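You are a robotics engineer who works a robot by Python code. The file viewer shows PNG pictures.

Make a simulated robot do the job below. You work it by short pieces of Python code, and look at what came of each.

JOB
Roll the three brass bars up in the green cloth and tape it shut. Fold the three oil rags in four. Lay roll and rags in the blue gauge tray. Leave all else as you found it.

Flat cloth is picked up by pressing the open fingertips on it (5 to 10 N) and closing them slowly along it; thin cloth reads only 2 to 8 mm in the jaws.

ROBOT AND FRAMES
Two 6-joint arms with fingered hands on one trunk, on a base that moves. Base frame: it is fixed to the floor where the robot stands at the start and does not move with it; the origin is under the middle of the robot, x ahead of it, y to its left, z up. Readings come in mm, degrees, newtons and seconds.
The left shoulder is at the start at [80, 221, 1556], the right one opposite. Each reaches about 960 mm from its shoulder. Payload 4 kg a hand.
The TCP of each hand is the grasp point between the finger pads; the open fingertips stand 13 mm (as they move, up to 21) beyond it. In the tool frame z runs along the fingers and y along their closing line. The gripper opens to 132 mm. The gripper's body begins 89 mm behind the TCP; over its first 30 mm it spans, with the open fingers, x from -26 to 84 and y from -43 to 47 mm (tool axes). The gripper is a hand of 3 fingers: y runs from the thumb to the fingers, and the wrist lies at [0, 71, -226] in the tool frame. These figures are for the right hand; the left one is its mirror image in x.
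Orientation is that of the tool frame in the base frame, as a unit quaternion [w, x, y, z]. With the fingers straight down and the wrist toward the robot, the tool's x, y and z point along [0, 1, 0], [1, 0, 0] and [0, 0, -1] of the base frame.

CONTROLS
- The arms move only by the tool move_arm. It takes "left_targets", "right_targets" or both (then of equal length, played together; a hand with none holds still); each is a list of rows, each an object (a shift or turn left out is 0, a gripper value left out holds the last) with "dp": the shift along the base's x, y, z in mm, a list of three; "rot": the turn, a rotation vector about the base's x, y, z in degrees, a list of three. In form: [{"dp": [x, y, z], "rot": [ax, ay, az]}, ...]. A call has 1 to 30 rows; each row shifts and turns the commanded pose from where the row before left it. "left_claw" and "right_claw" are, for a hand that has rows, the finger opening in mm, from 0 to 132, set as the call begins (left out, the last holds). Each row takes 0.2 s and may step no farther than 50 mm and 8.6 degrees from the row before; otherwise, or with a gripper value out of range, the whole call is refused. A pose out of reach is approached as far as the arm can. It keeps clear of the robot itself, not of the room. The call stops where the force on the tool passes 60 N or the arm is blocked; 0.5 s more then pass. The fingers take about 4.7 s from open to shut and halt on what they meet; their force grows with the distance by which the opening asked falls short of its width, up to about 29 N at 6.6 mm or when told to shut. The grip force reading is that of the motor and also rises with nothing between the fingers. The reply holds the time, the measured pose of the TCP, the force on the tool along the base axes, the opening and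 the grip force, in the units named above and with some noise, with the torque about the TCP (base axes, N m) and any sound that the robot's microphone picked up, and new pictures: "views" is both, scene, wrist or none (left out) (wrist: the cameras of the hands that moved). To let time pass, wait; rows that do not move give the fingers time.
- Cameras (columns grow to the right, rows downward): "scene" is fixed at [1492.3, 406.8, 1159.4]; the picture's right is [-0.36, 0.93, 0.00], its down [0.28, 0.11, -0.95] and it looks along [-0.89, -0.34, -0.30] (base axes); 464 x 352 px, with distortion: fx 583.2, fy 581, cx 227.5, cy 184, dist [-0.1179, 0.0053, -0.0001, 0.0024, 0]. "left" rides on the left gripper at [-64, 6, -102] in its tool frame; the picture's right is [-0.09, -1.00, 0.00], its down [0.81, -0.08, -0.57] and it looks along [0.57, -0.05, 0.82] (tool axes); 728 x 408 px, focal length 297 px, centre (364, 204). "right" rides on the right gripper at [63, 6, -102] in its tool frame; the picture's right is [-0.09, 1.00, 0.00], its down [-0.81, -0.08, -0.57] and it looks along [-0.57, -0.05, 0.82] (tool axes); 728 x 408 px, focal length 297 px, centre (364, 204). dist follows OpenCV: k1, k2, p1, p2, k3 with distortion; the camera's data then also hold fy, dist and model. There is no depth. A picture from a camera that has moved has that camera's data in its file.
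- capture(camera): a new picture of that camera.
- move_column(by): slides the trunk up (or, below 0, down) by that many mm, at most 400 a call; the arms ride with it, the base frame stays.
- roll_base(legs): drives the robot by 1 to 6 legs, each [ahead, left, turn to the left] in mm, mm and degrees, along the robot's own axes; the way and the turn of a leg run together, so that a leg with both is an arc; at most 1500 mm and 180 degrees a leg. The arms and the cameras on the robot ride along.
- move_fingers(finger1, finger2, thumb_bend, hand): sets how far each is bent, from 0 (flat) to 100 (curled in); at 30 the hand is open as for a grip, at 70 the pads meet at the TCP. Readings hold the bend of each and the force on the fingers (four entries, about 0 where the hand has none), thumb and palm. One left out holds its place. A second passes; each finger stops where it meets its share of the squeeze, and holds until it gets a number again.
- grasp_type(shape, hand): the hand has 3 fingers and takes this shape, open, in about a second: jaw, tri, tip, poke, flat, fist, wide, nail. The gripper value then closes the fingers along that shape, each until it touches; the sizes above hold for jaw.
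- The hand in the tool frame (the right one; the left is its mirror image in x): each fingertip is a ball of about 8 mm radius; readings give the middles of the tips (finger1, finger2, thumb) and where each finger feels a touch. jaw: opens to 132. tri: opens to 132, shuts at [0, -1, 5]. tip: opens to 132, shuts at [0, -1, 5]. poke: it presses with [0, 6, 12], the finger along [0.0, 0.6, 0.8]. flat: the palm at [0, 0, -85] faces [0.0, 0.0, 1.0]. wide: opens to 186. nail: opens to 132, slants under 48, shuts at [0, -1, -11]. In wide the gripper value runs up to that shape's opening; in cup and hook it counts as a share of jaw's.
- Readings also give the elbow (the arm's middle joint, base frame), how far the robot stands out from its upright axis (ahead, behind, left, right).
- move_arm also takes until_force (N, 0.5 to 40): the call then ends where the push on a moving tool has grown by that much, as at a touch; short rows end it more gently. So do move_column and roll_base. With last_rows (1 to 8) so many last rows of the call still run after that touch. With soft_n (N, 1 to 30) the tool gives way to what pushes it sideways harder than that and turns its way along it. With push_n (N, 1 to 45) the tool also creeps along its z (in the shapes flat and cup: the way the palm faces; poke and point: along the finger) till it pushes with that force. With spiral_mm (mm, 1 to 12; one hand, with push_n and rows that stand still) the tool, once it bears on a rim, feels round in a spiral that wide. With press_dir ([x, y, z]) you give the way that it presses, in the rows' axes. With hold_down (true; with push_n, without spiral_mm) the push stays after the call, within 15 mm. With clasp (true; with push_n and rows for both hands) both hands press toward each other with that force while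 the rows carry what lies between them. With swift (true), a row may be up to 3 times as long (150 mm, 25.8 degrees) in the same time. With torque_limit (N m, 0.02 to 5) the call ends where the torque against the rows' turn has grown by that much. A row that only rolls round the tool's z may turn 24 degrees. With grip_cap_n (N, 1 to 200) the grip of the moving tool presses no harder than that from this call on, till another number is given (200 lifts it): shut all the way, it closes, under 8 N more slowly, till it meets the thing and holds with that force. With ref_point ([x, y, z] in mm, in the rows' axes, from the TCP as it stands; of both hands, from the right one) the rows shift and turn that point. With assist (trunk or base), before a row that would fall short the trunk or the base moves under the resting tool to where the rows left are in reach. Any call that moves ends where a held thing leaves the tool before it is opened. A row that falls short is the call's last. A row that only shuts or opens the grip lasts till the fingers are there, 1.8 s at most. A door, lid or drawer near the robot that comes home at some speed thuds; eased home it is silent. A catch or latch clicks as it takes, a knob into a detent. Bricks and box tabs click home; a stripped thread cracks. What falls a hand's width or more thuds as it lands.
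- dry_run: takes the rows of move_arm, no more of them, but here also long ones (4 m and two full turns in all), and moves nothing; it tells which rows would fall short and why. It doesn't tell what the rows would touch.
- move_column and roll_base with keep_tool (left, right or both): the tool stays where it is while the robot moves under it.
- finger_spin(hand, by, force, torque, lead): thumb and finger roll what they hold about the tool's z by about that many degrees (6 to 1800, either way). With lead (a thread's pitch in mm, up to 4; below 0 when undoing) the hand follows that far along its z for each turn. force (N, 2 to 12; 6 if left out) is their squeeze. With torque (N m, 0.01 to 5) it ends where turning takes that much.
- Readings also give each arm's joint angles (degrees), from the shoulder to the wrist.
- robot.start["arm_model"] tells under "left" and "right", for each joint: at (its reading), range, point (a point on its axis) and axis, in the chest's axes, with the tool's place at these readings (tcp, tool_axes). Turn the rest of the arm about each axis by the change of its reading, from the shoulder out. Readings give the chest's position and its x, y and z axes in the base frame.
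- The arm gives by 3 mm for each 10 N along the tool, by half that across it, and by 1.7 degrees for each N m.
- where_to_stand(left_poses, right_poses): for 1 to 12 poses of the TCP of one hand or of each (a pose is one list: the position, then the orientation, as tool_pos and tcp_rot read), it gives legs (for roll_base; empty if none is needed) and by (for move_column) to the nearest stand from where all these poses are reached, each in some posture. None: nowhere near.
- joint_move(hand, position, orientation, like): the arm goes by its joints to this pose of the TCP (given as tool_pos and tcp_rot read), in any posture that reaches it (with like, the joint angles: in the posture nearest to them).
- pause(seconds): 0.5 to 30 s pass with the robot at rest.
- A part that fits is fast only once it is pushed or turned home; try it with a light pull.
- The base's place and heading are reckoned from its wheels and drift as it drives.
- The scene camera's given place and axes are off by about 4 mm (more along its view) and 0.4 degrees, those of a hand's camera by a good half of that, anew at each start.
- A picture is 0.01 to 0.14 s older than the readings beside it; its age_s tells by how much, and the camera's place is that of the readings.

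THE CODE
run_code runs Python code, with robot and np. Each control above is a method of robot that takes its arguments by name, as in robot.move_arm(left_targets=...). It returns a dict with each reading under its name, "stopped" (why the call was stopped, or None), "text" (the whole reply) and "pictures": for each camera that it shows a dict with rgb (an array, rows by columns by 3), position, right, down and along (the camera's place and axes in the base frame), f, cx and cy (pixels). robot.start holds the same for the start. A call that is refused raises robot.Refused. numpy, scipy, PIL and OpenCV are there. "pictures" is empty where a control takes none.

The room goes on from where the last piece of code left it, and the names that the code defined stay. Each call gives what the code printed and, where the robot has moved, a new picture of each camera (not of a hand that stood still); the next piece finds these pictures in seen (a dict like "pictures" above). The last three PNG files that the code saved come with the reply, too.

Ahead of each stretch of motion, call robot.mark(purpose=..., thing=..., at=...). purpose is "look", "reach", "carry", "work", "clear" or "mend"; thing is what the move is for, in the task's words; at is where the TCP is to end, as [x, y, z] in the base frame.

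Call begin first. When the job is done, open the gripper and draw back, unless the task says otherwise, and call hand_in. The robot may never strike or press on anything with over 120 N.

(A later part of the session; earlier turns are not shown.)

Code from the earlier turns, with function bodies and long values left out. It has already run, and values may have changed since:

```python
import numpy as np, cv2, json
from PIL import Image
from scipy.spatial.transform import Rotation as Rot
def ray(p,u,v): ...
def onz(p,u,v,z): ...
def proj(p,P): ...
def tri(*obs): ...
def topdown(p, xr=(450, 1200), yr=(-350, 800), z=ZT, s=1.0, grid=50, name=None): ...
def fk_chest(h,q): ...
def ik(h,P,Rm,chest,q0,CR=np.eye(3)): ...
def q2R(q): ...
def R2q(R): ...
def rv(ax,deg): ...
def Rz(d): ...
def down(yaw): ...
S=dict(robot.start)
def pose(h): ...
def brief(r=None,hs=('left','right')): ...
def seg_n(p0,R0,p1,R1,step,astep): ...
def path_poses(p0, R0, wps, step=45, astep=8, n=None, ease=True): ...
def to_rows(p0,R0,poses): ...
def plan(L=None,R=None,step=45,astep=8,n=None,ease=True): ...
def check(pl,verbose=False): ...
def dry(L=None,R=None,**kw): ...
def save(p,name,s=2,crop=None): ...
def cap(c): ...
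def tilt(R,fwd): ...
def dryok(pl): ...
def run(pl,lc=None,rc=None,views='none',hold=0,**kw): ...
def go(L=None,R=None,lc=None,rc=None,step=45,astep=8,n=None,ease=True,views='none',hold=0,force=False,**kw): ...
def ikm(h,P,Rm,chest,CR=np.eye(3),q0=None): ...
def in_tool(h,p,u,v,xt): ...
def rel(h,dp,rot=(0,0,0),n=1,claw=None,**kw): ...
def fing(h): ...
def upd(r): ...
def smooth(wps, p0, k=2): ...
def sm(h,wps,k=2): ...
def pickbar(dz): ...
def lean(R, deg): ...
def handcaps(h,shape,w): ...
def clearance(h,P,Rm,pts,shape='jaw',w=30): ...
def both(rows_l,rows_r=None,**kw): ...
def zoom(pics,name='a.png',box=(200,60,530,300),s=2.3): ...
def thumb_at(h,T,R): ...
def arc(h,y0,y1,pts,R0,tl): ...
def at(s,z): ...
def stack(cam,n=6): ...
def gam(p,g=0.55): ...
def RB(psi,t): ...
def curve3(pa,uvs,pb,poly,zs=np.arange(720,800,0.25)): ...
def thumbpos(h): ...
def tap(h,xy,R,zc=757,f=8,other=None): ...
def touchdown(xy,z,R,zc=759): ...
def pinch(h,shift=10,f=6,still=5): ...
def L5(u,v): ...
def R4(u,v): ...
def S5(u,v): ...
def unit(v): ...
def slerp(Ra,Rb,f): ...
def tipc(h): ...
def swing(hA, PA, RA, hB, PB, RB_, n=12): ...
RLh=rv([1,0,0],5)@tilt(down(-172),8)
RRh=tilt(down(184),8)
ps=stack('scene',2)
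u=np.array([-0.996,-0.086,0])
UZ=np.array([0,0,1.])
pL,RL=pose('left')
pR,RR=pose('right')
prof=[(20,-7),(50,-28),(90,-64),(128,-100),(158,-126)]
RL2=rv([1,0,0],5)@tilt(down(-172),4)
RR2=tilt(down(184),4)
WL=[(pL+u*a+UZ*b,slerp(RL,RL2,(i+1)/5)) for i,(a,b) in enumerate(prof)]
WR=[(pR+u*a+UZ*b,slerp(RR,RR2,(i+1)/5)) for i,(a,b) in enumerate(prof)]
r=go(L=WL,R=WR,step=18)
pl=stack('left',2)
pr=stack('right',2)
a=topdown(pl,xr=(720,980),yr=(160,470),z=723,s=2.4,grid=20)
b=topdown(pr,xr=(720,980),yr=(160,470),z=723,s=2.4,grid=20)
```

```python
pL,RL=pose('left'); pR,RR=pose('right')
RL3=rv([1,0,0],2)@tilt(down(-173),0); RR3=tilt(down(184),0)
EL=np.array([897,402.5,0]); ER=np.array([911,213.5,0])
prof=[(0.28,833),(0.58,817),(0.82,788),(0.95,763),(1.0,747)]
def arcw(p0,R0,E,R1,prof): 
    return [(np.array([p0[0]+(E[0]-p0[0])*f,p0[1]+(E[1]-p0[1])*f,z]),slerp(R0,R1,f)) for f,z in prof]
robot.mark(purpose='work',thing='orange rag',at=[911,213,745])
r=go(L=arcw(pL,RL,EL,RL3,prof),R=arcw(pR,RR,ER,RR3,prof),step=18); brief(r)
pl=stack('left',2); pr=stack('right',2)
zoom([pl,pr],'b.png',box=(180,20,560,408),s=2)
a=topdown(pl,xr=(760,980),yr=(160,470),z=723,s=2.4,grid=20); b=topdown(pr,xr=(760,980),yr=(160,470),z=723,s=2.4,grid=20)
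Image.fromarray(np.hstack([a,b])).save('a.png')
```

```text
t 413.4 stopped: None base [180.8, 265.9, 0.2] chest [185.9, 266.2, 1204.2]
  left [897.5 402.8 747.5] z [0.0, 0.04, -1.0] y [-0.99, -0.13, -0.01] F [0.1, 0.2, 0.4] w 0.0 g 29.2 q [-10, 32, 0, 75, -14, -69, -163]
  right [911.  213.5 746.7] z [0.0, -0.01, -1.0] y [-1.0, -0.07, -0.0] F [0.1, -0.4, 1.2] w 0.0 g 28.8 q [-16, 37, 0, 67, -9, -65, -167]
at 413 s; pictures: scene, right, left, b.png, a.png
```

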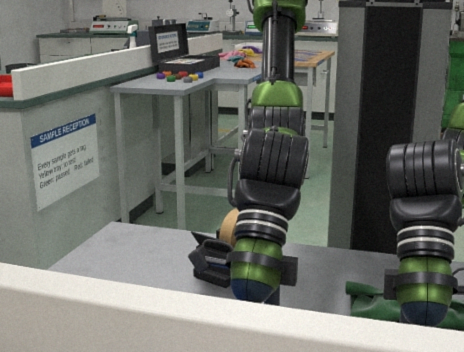

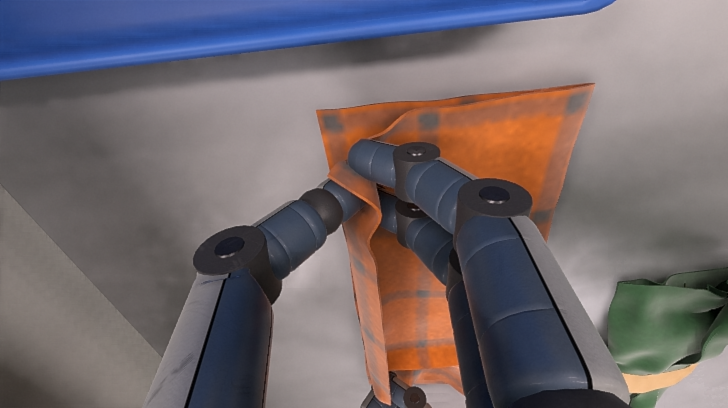

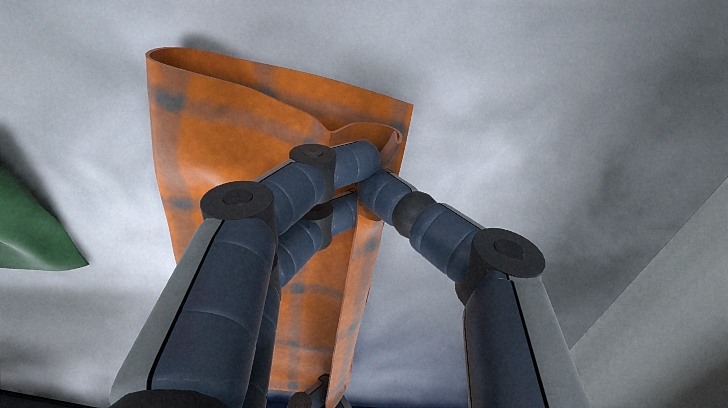

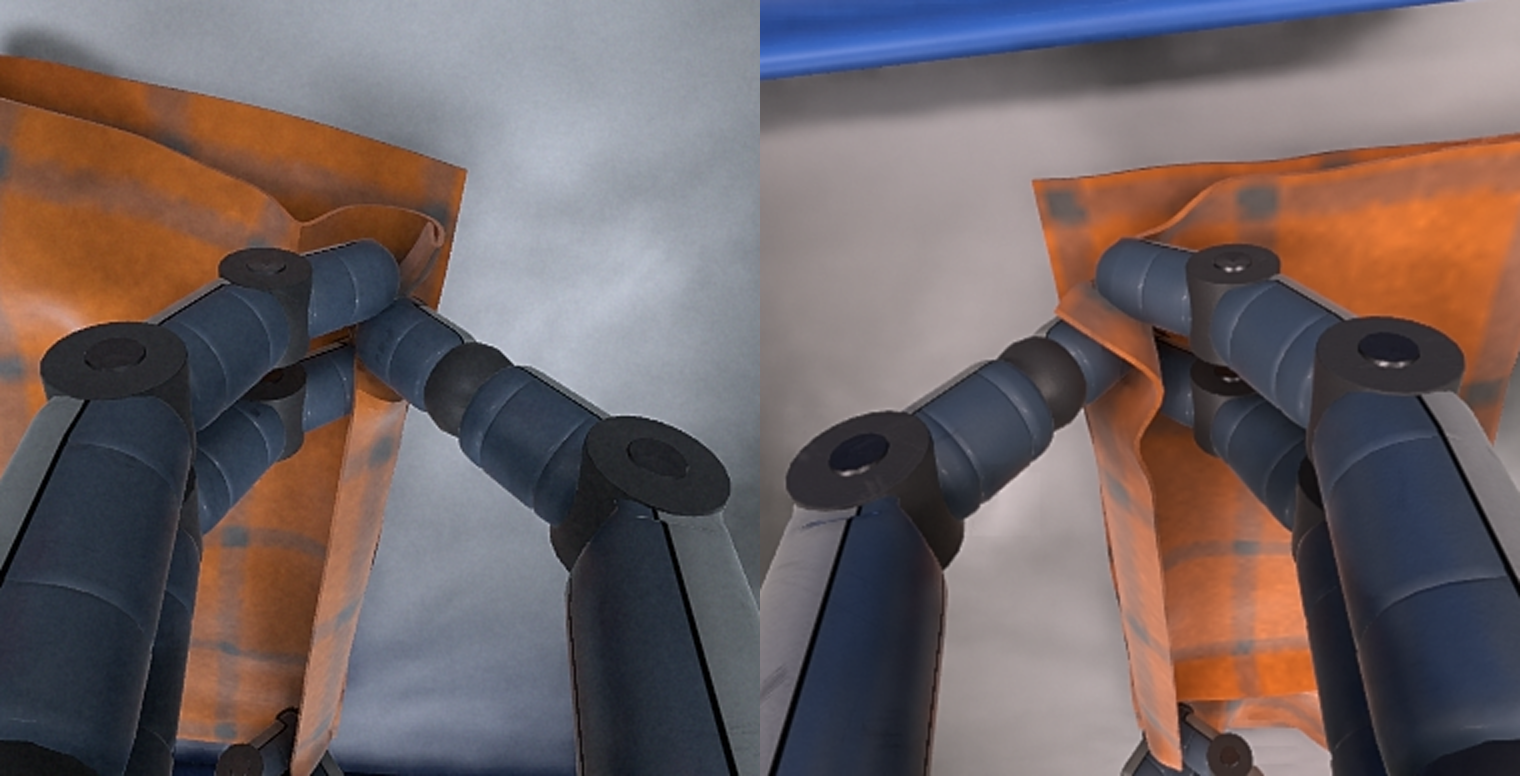

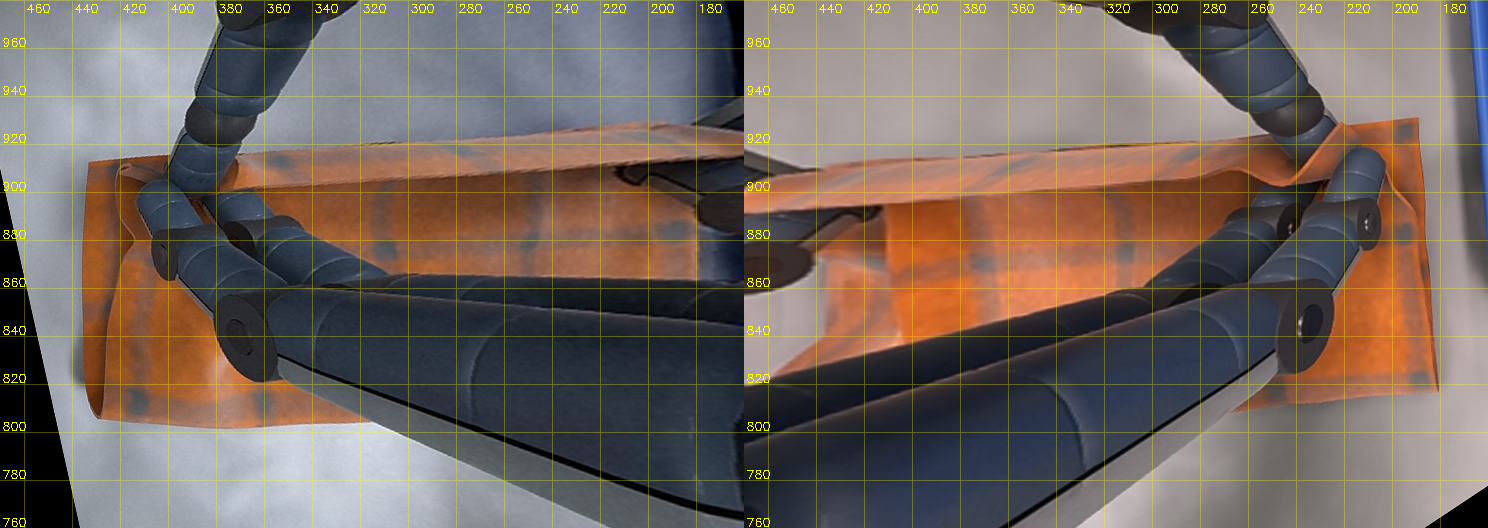

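```python
pL,RL=pose('left'); pR,RR=pose('right')
prof=[(12,20),(36,42),(48,44),(36,30),(22,12),(18,0)]
robot.mark(purpose='mend',thing='orange rag',at=[893,212,746])
r=go(L=[(pL+u*(a*1.05)+UZ*b+[0,2*(i+1)/6,0],RL) for i,(a,b) in enumerate(prof)],R=[(pR+u*a+UZ*b,RR) for a,b in prof],step=15); brief(r)
pl=stack('left',2); pr=stack('right',2)
a=topdown(pl,xr=(760,980),yr=(160,470),z=725,s=2.4,grid=20); b=topdown(pr,xr=(760,980),yr=(160,470),z=725,s=2.4,grid=20)
Image.fromarray(np.hstack([a,b])).save('a.png')
```

```text
t 416.0 stopped: None base [180.8, 265.9, 0.2] chest [185.5, 266.2, 1204.2]
  left [878.1 402.5 747.2] z [-0.0, 0.04, -1.0] y [-0.99, -0.13, -0.0] F [-0.3, 0.1, 0.2] w 0.0 g 28.9 q [-10, 30, 0, 80, -14, -71, -163]
  right [893.3 212.3 747.2] z [0.0, -0.01, -1.0] y [-1.0, -0.07, -0.0] F [0.0, 0.1, 1.2] w 0.0 g 29.5 q [-16, 34, 0, 72, -9, -67, -167]
at 416 s; pictures: scene, right, left, a.png
```

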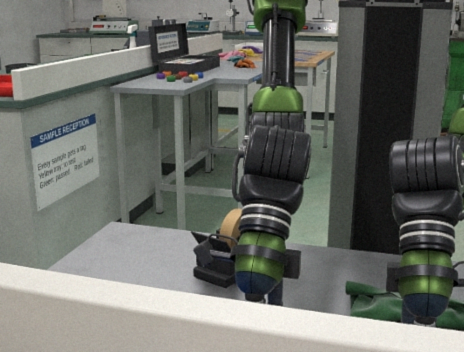

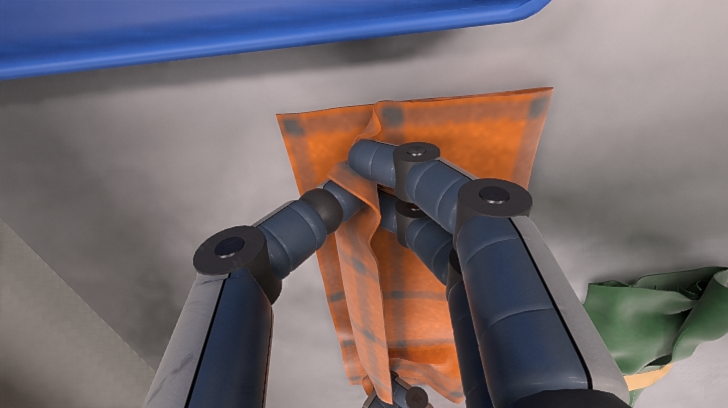

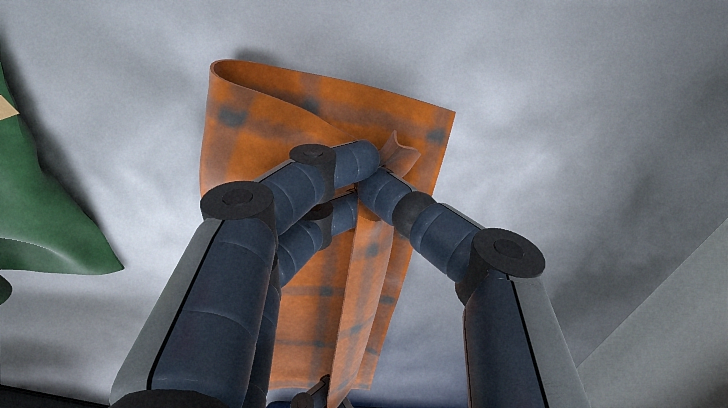

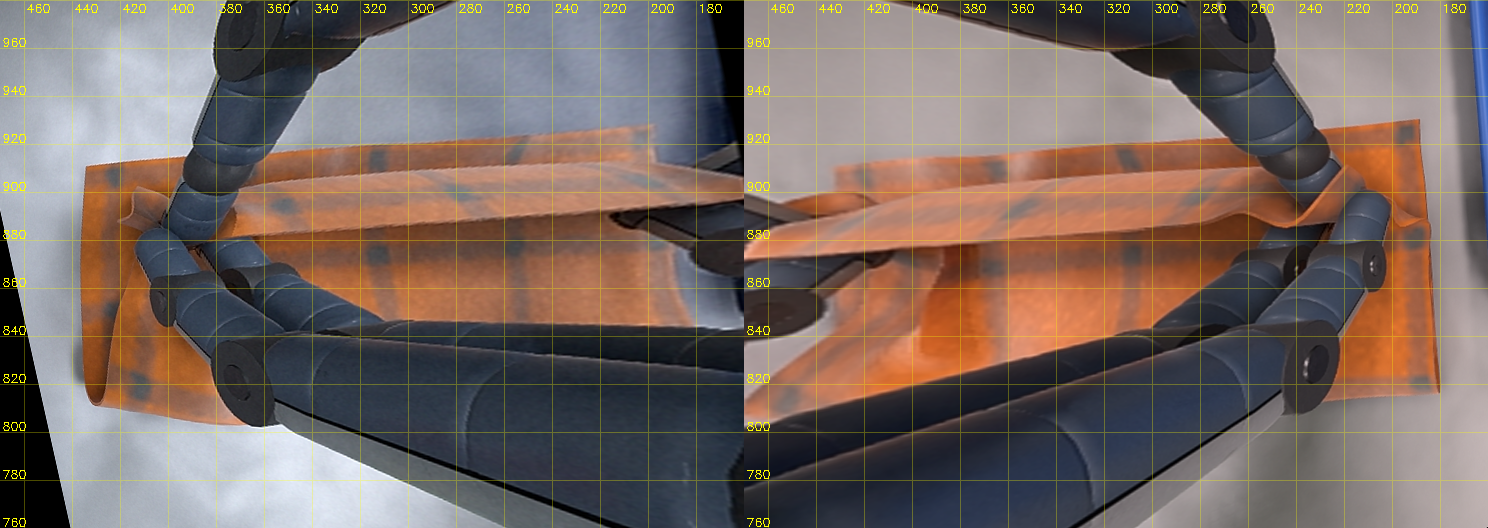

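```python
pL,RL=pose('left'); pR,RR=pose('right')
prof=[(30,38),(75,72),(112,84),(122,78),(108,74),(80,62),(48,34),(22,10),(10,0)]
robot.mark(purpose='mend',thing='orange rag',at=[883,211,746])
r=go(L=[(pL+u*a+UZ*b+[0,3*min(1,(i+1)/3),0],RL) for i,(a,b) in enumerate(prof)],R=[(pR+u*a+UZ*b,RR) for a,b in prof],step=18); brief(r)
pl=stack('left',2); pr=stack('right',2)
a=topdown(pl,xr=(760,980),yr=(160,470),z=725,s=2.4,grid=20); b=topdown(pr,xr=(760,980),yr=(160,470),z=725,s=2.4,grid=20)
Image.fromarray(np.hstack([a,b])).save('a.png')
```

```text
t 420.0 stopped: None base [180.8, 265.9, 0.2] chest [185.4, 266.2, 1204.2]
  left [868.4 404.6 747. ] z [-0.0, 0.04, -1.0] y [-0.99, -0.13, -0.0] F [0.1, -0.2, 0.2] w 0.0 g 28.9 q [-10, 28, 0, 82, -14, -72, -163]
  right [883.3 211.3 747.3] z [0.0, -0.01, -1.0] y [-1.0, -0.07, -0.0] F [-0.3, 0.4, 0.9] w 0.0 g 29.0 q [-17, 32, 0, 75, -9, -68, -167]
at 420 s; pictures: scene, right, left, a.png
```

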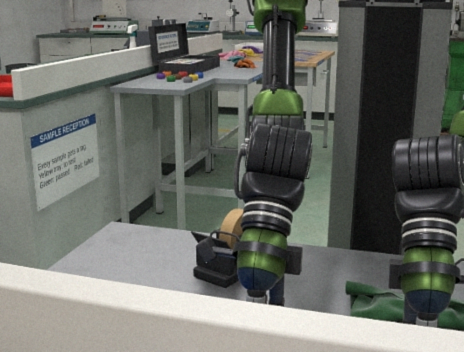

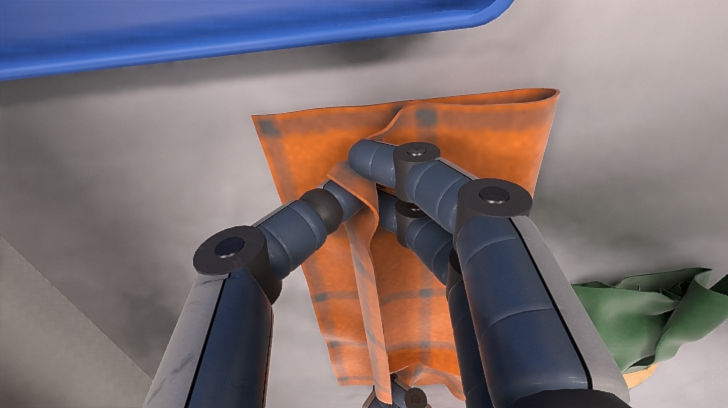

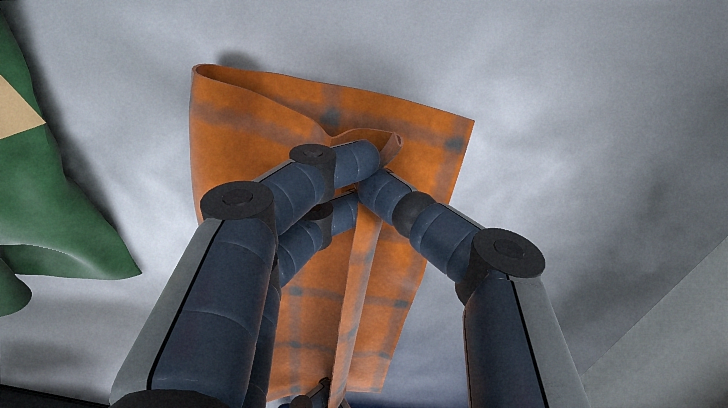

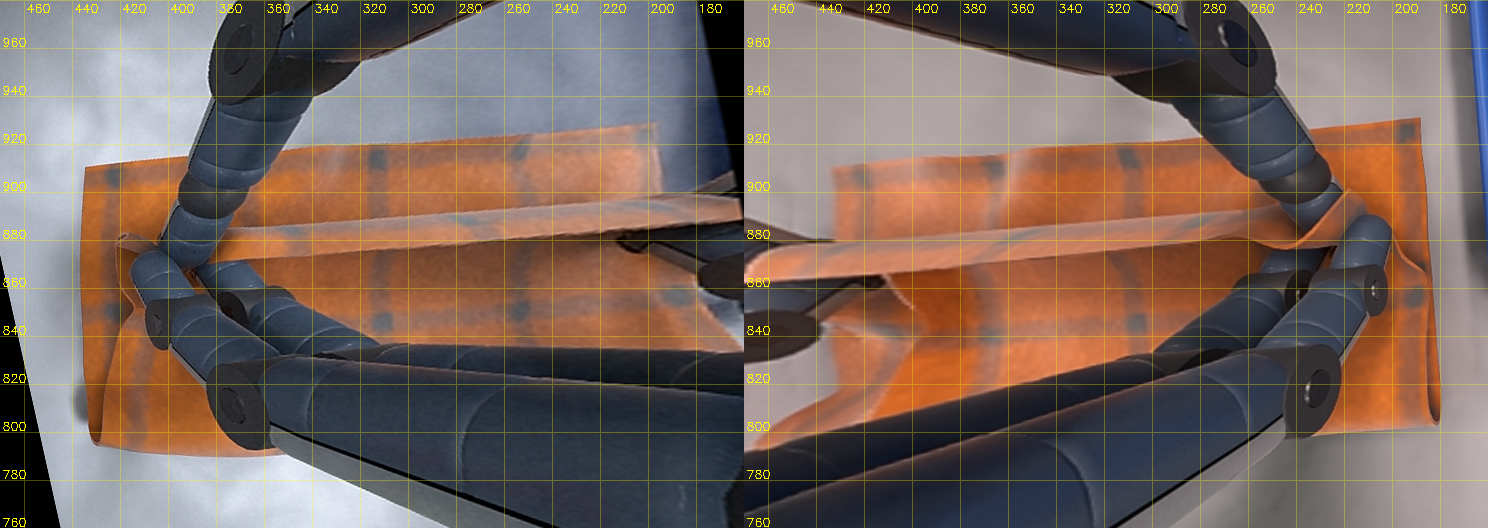

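```python
robot.mark(purpose='work',thing='orange rag',at=[888,212,744])
r=both([-u*3+[0,0,-1.5],-u*2.5+[0,0,-1.5]],[-u*3+[0,0,-1.5],-u*2.5+[0,0,-1.5]])
robot.mark(purpose='clear',thing='orange rag',at=[890,205,800])
r=both([[0,0,0]],left_claw=34,right_claw=34)
pL,RL=pose('left'); pR,RR=pose('right')
r=go(L=sm('left',[(pL-u*8+UZ*22,RL),(pL+np.array([0,25,70]),down(-171))]),R=sm('right',[(pR-u*8+UZ*22,RR),(pR+np.array([0,10,70]),RR)]),step=22); brief(r)
pl=stack('left',2); pr=stack('right',2)
zoom([pl,pr],'b.png',box=(180,20,560,408),s=2)
a=topdown(pl,xr=(760,980),yr=(160,470),z=725,s=2.4,grid=20); b=topdown(pr,xr=(760,980),yr=(160,470),z=725,s=2.4,grid=20)
Image.fromarray(np.hstack([a,b])).save('a.png')
```

```text
>> ['left_mean force: [-0.36, 0.25, 0.11]', 'right_mean force: [-0.37, 0.37, 0.9]']
t 424.0 stopped: None base [180.8, 265.9, 0.2] chest [185.6, 266.4, 1204.2]
  left [873.9 431.2 814.3] z [-0.0, 0.0, -1.0] y [-0.99, -0.16, -0.0] F [-0.3, 0.2, -0.2] w 32.9 g 0.1 q [-7, 31, 0, 89, -10, -81, -166]
  right [888.7 221.9 814. ] z [0.0, -0.01, -1.0] y [-1.0, -0.07, -0.0] F [-0.3, -0.4, 0.4] w 36.5 g 0.0 q [-17, 37, 0, 79, -9, -76, -168]
at 424 s; pictures: scene, right, left, b.png, a.png
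```

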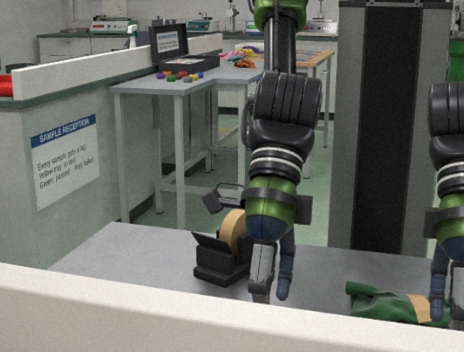

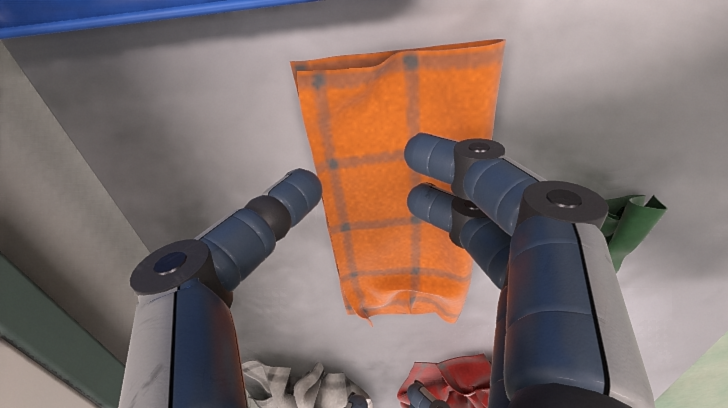

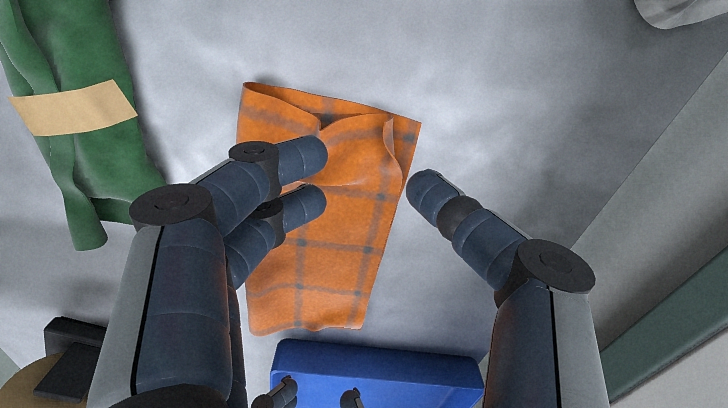

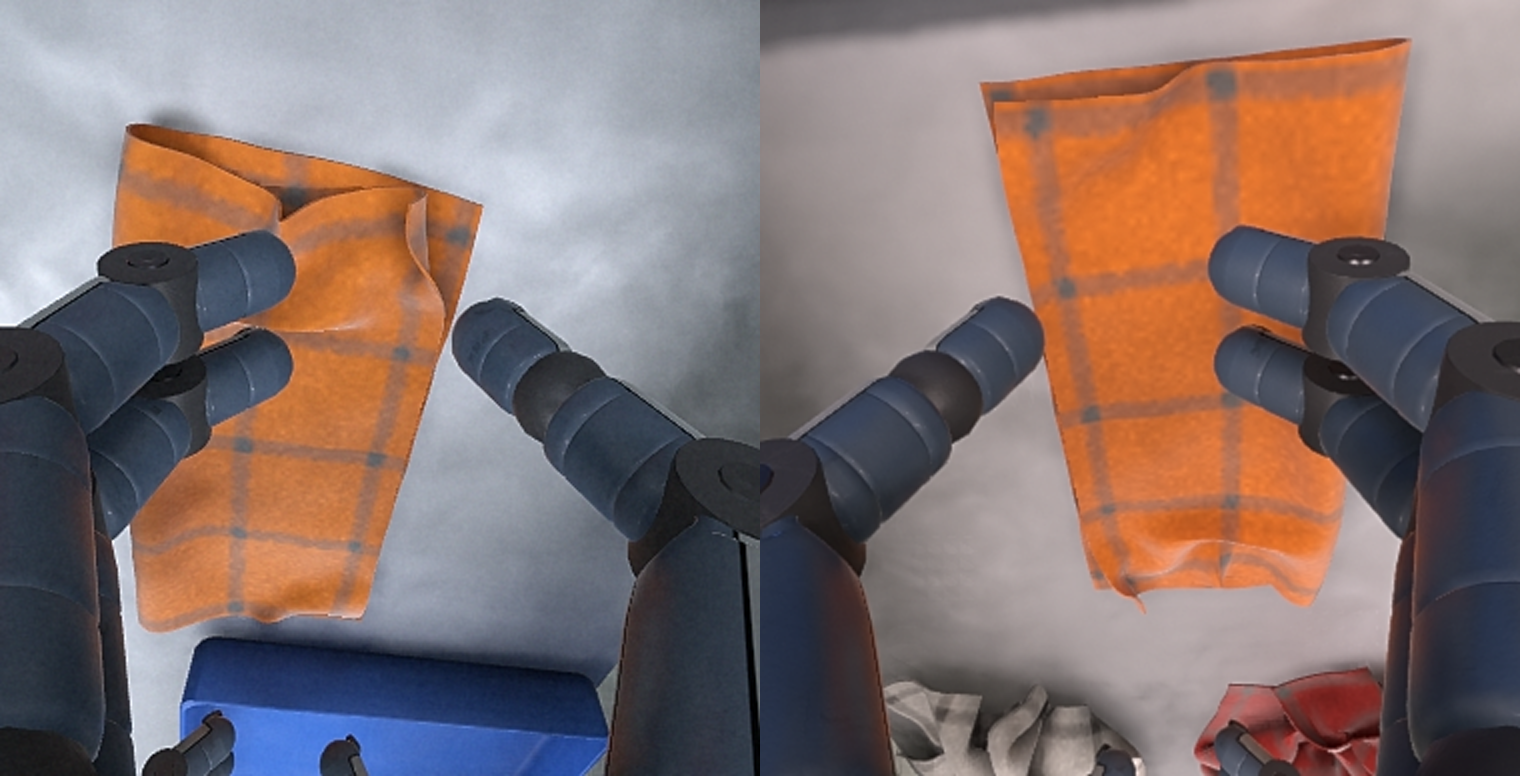

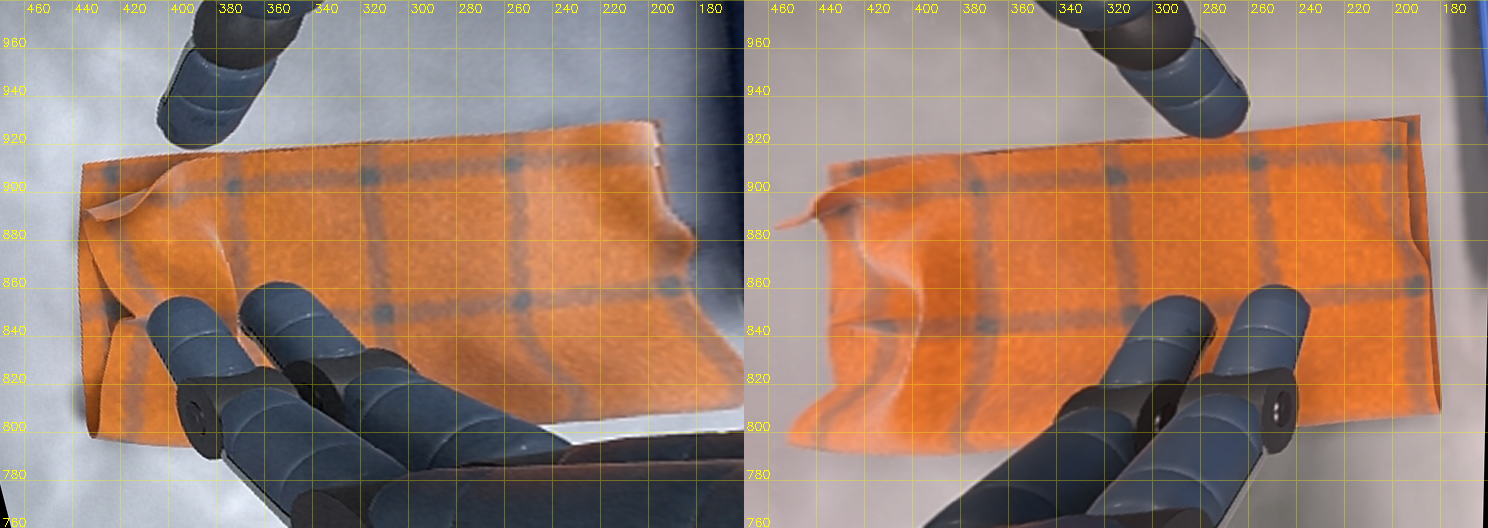

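```python
Rc=tilt(down(-86.5),3); Pc=np.array([862,309,737.])
C=np.array(S['chest position'])
for P_,R_ in [(Pc,Rc),(np.array([866,225,875.]),rv([1,0,0],-18)@Rc),(np.array([860,325,745.]),rv([1,0,0],-25)@Rc)]:
    q,e=ikm('left',P_,R_,C,q0=np.array(S['left_joint angles'])); print(q.round(),round(float(e),1))
pL,RL=pose('left'); pR,RR=pose('right')
Lw=sm('left',[(np.array([865,375,815.]),tilt(down(-125),3)),(Pc+[0,0,45],Rc),(Pc+[0,0,12],Rc)])
Rw=[(np.array([815,100,890.]),tilt(down(172),8))]
pl_=plan(Lw,Rw,45,8,None,True); print(dryok(pl_)); check(pl_)
```

```text
[ -23.   47.    0.   47.  -38. -107.  -70.] 0.0
[ -23.   60.    0.   45.  -22. -112.  -71.] 33.4
[ -12.   39.    0.   65.  -15. -106.  -77.] 0.0
True
at 424 s; pictures: scene
```

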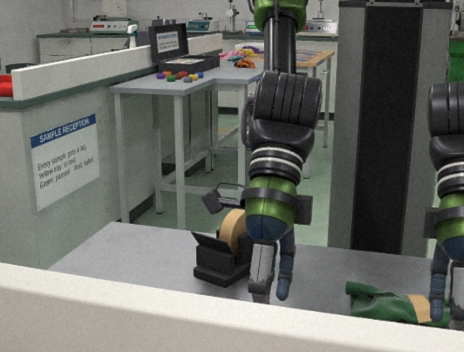

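```python
robot.mark(purpose='reach',thing='orange rag',at=[862,309,737])
r=go(L=Lw,R=Rw,lc=36,step=25); brief(r,['left'])
pl=cap('left'); topdown(pl,xr=(770,960),yr=(160,470),z=726,s=3,grid=20,name='a.png')
r=go(L=[(Pc+[0,0,3],Rc)],step=6)
robot.mark(purpose='work',thing='orange rag',at=[862,309,737])
pinch('left',shift=0,f=7,still=5)
pl0=cap('left'); pr0=cap('right')
if S['left_grasp_force']>15:
    r=rel('left',[0,0,32],[0,-2,-3],n=4); brief(r,['left']); fing('left')
pl=cap('left'); pr=cap('right'); zoom([pl0,pl],'b.png',box=(100,20,620,330),s=1.5); zoom([pr0,pr],'c.png',box=(250,150,500,380),s=3)
```

```text
t 427.1 stopped: None base [180.8, 265.9, 0.2] chest [185.5, 265.4, 1204.2]
  left [861.9 307.  749.2] z [0.06, -0.0, -1.0] y [0.06, -1.0, 0.0] F [-0.4, 0.5, 0.3] w 35.5 g 0.1 q [-23, 46, 0, 52, -39, -110, -72]
  pressed [862.2 310.  735.4] [-0.8, 0.7, 12.7]
t 433.8 stopped: None base [180.8, 265.9, 0.2] chest [184.5, 265.5, 1204.2]
  left [862.  309.7 735.4] z [0.06, -0.0, -1.0] y [0.06, -1.0, 0.0] F [-0.6, 0.8, 6.7] w 0.0 g 29.1 q [-23, 46, 0, 49, -39, -108, -70]
   tips [[-12.6, 3.5, 4.5], [12.4, 3.0, 4.5], [0.3, -10.0, 4.1]] ff [0.0, 0.0, 0.0, 0.0, 0.0, 0.1] touch None T [-0.06, 0.0, 0.01]
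t 435.1 stopped: None base [180.9, 265.9, 0.2] chest [185.4, 265.4, 1204.2]
  left [861.6 310.6 764.7] z [0.09, 0.0, -1.0] y [0.01, -1.0, 0.0] F [0.0, 0.6, -0.3] w 0.0 g 28.9 q [-23, 43, 0, 58, -41, -110, -77]
   tips [[-12.6, 3.5, 4.5], [12.4, 3.0, 4.5], [0.3, -10.0, 4.1]] ff [0.0, 0.1, 0.0, 0.1, 0.0, 0.1] touch None T [-0.08, 0.0, -0.01]
at 435 s; pictures: scene, right, left, a.png, b.png, c.png
```

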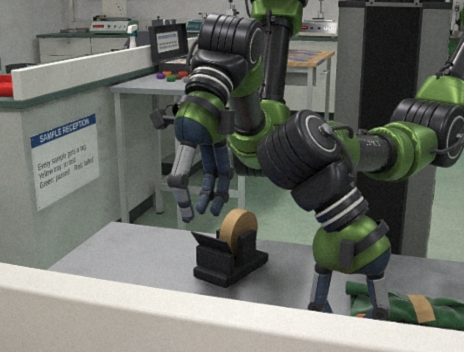

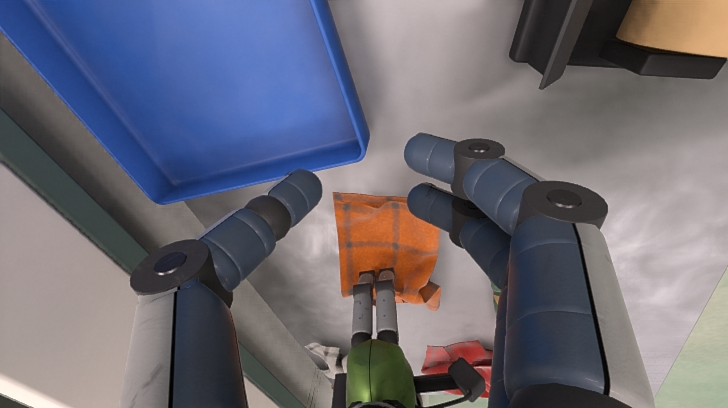

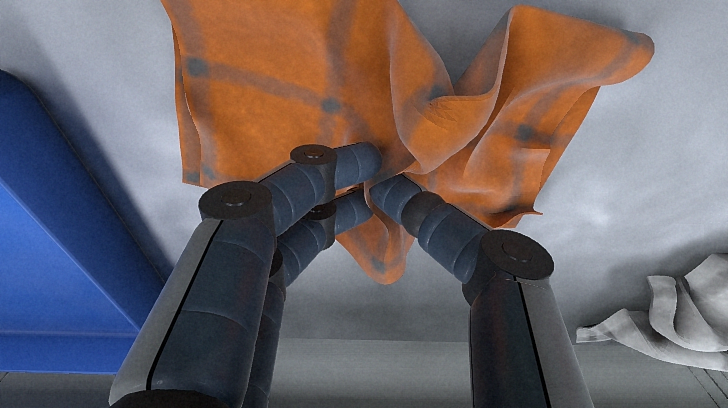

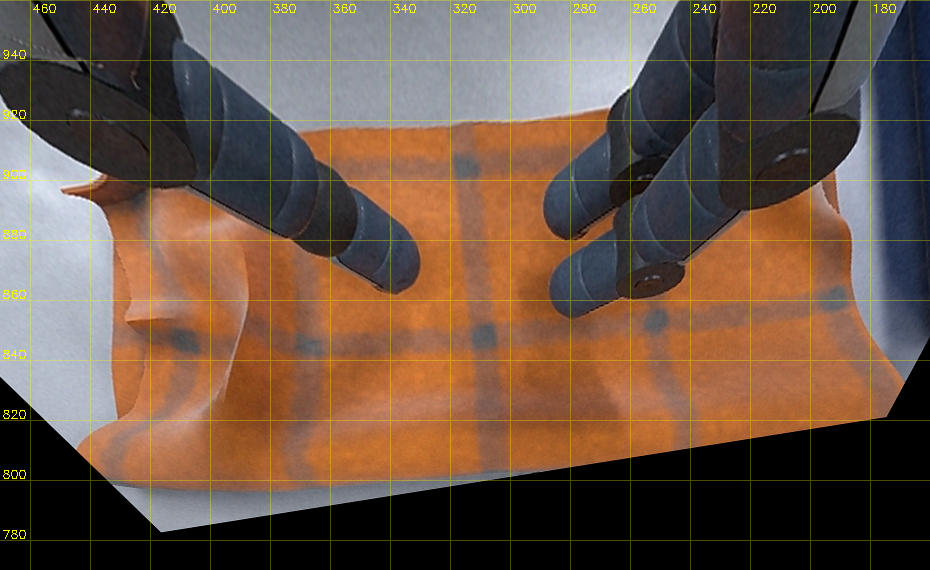

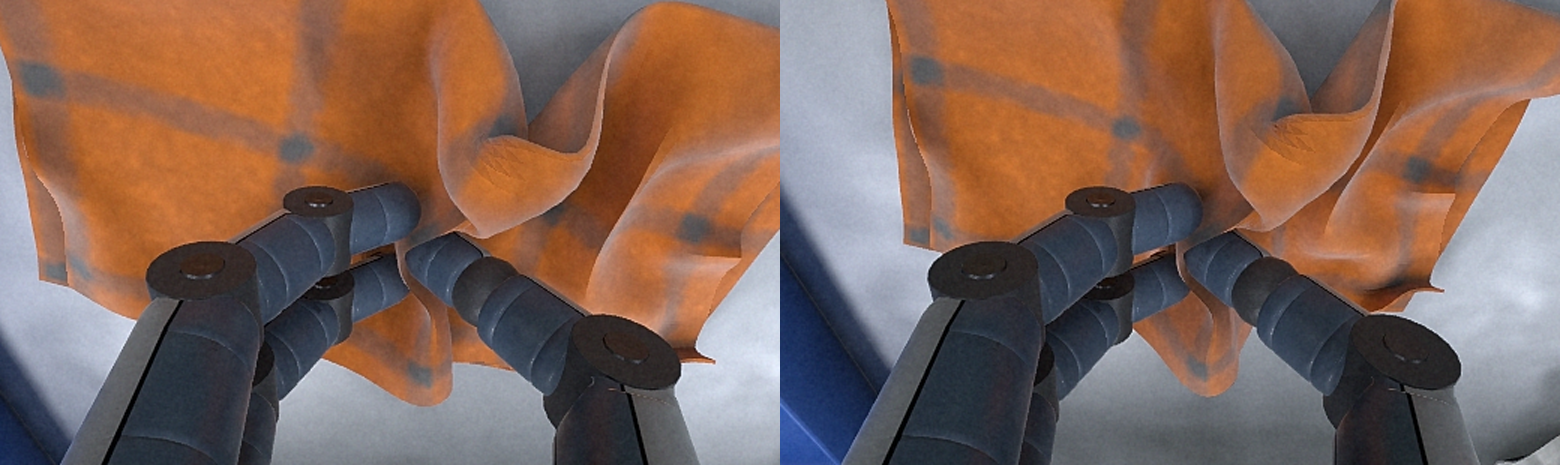

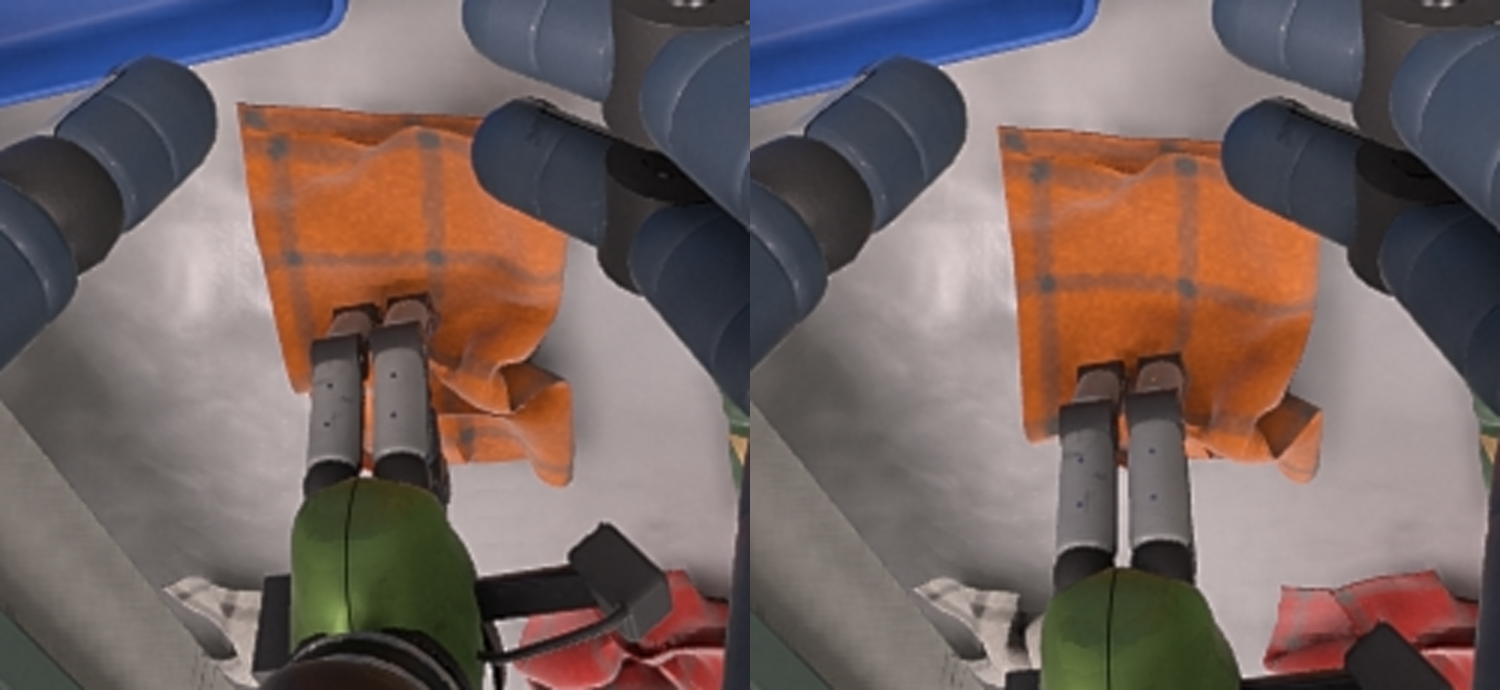

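```python
pL,RL=pose('left')
robot.mark(purpose='work',thing='orange rag',at=[915,262,872])
Rh=tilt(down(-177),12)
Lw=sm('left',[(np.array([862,308,810.]),tilt(down(-100),9)),(np.array([870,298,868.]),tilt(down(-122),14)),(np.array([895,278,878.]),tilt(down(-155),13)),(np.array([915,262,875.]),Rh)])
Rw=[(np.array([850,75,870.]),rv([1,0,0],20)@tilt(down(170),10))]
r=go(L=Lw,R=Rw,step=20,astep=6); r=upd(robot.pause(seconds=0.6)); brief(r)
pl=cap('left'); pr=stack('right',2); ps=cap('scene')
save(pl,'l.png',3,crop=(150,0,600,340)); save(pr,'r.png',4,crop=(220,130,500,400))
```

```text
t 440.6 stopped: None base [180.8, 265.9, 0.2] chest [185.4, 265.1, 1204.2]
  left [915.4 261.2 874.4] z [0.21, -0.0, -0.98] y [-0.98, -0.05, -0.21] F [0.0, 0.6, -0.3] w 0.0 g 28.8 q [-23, 39, 0, 82, -21, -73, -156]
  right [850.8  75.3 870.9] z [0.17, 0.33, -0.93] y [-0.97, 0.22, -0.1] F [-0.8, -0.2, 0.5] w 36.5 g 0.1 q [3, 25, 0, 105, 9, -81, -161]
at 441 s; pictures: scene, right, left, l.png, r.png
```

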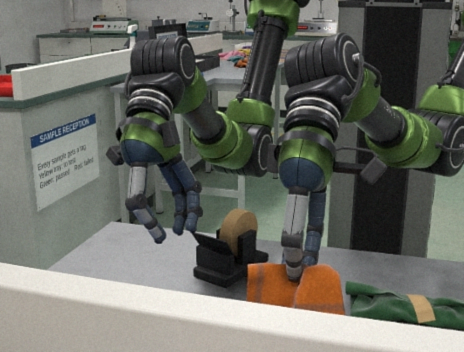

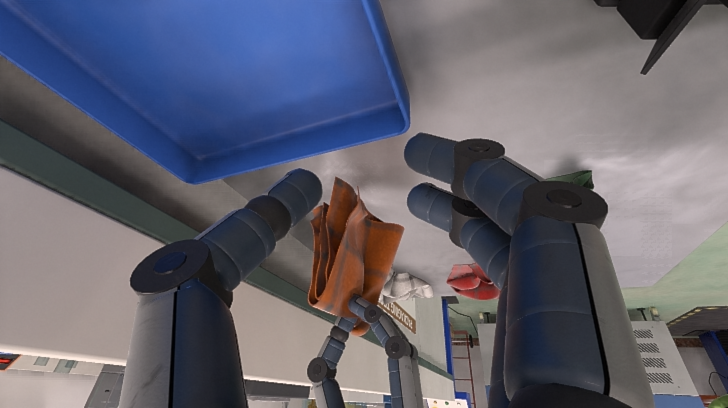

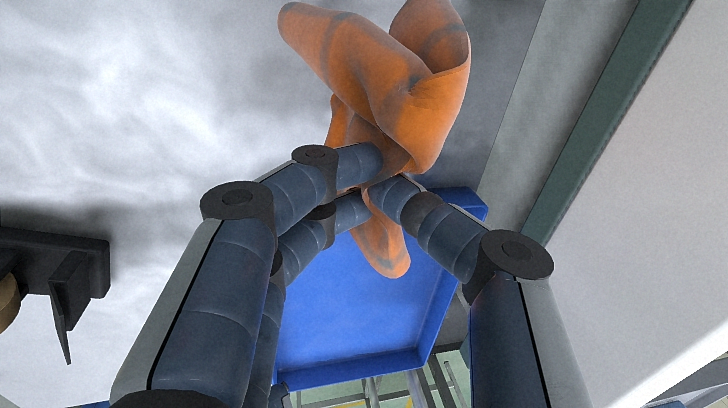

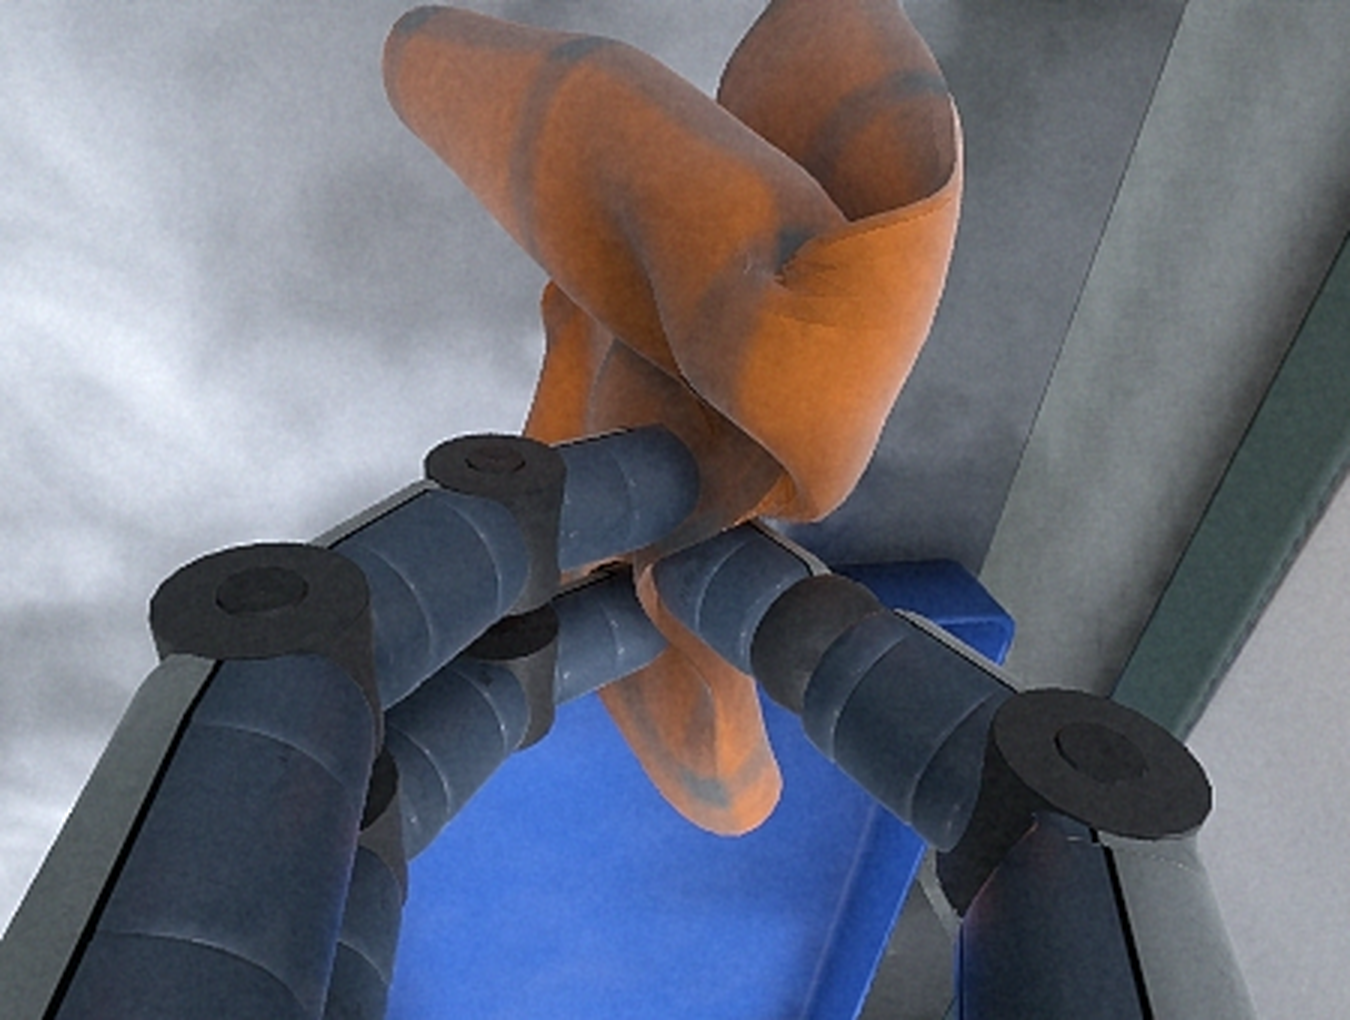

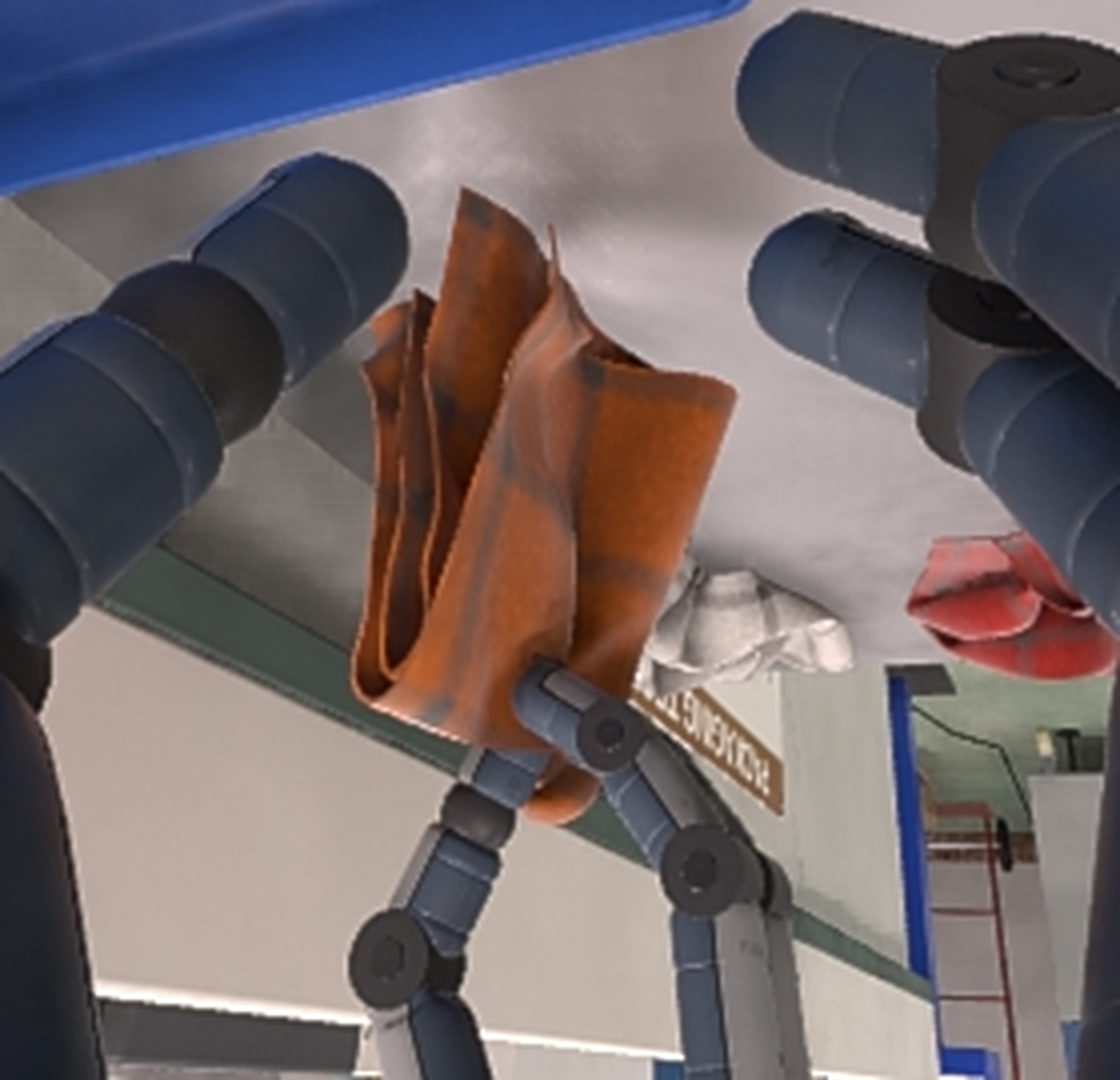

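```python
import inspect
print(pose('left'),pose('right'))
pr=cap('right'); pl=cap('left'); ps=cap('scene')
save(pr,'r.png',1.5); save(pl,'l.png',1.5); save(ps,'s.png',2)
```

```text
(array([915.4, 261.2, 874.4]), array([[ 0.1, -1. ,  0.2],
       [-1. , -0.1, -0. ],
       [ 0. , -0.2, -1. ]])) (array([850.8,  75.3, 870.9]), array([[-0.2, -1. ,  0.2],
       [-0.9,  0.2,  0.3],
       [-0.4, -0.1, -0.9]]))
at 441 s; pictures: r.png, l.png, s.png
```

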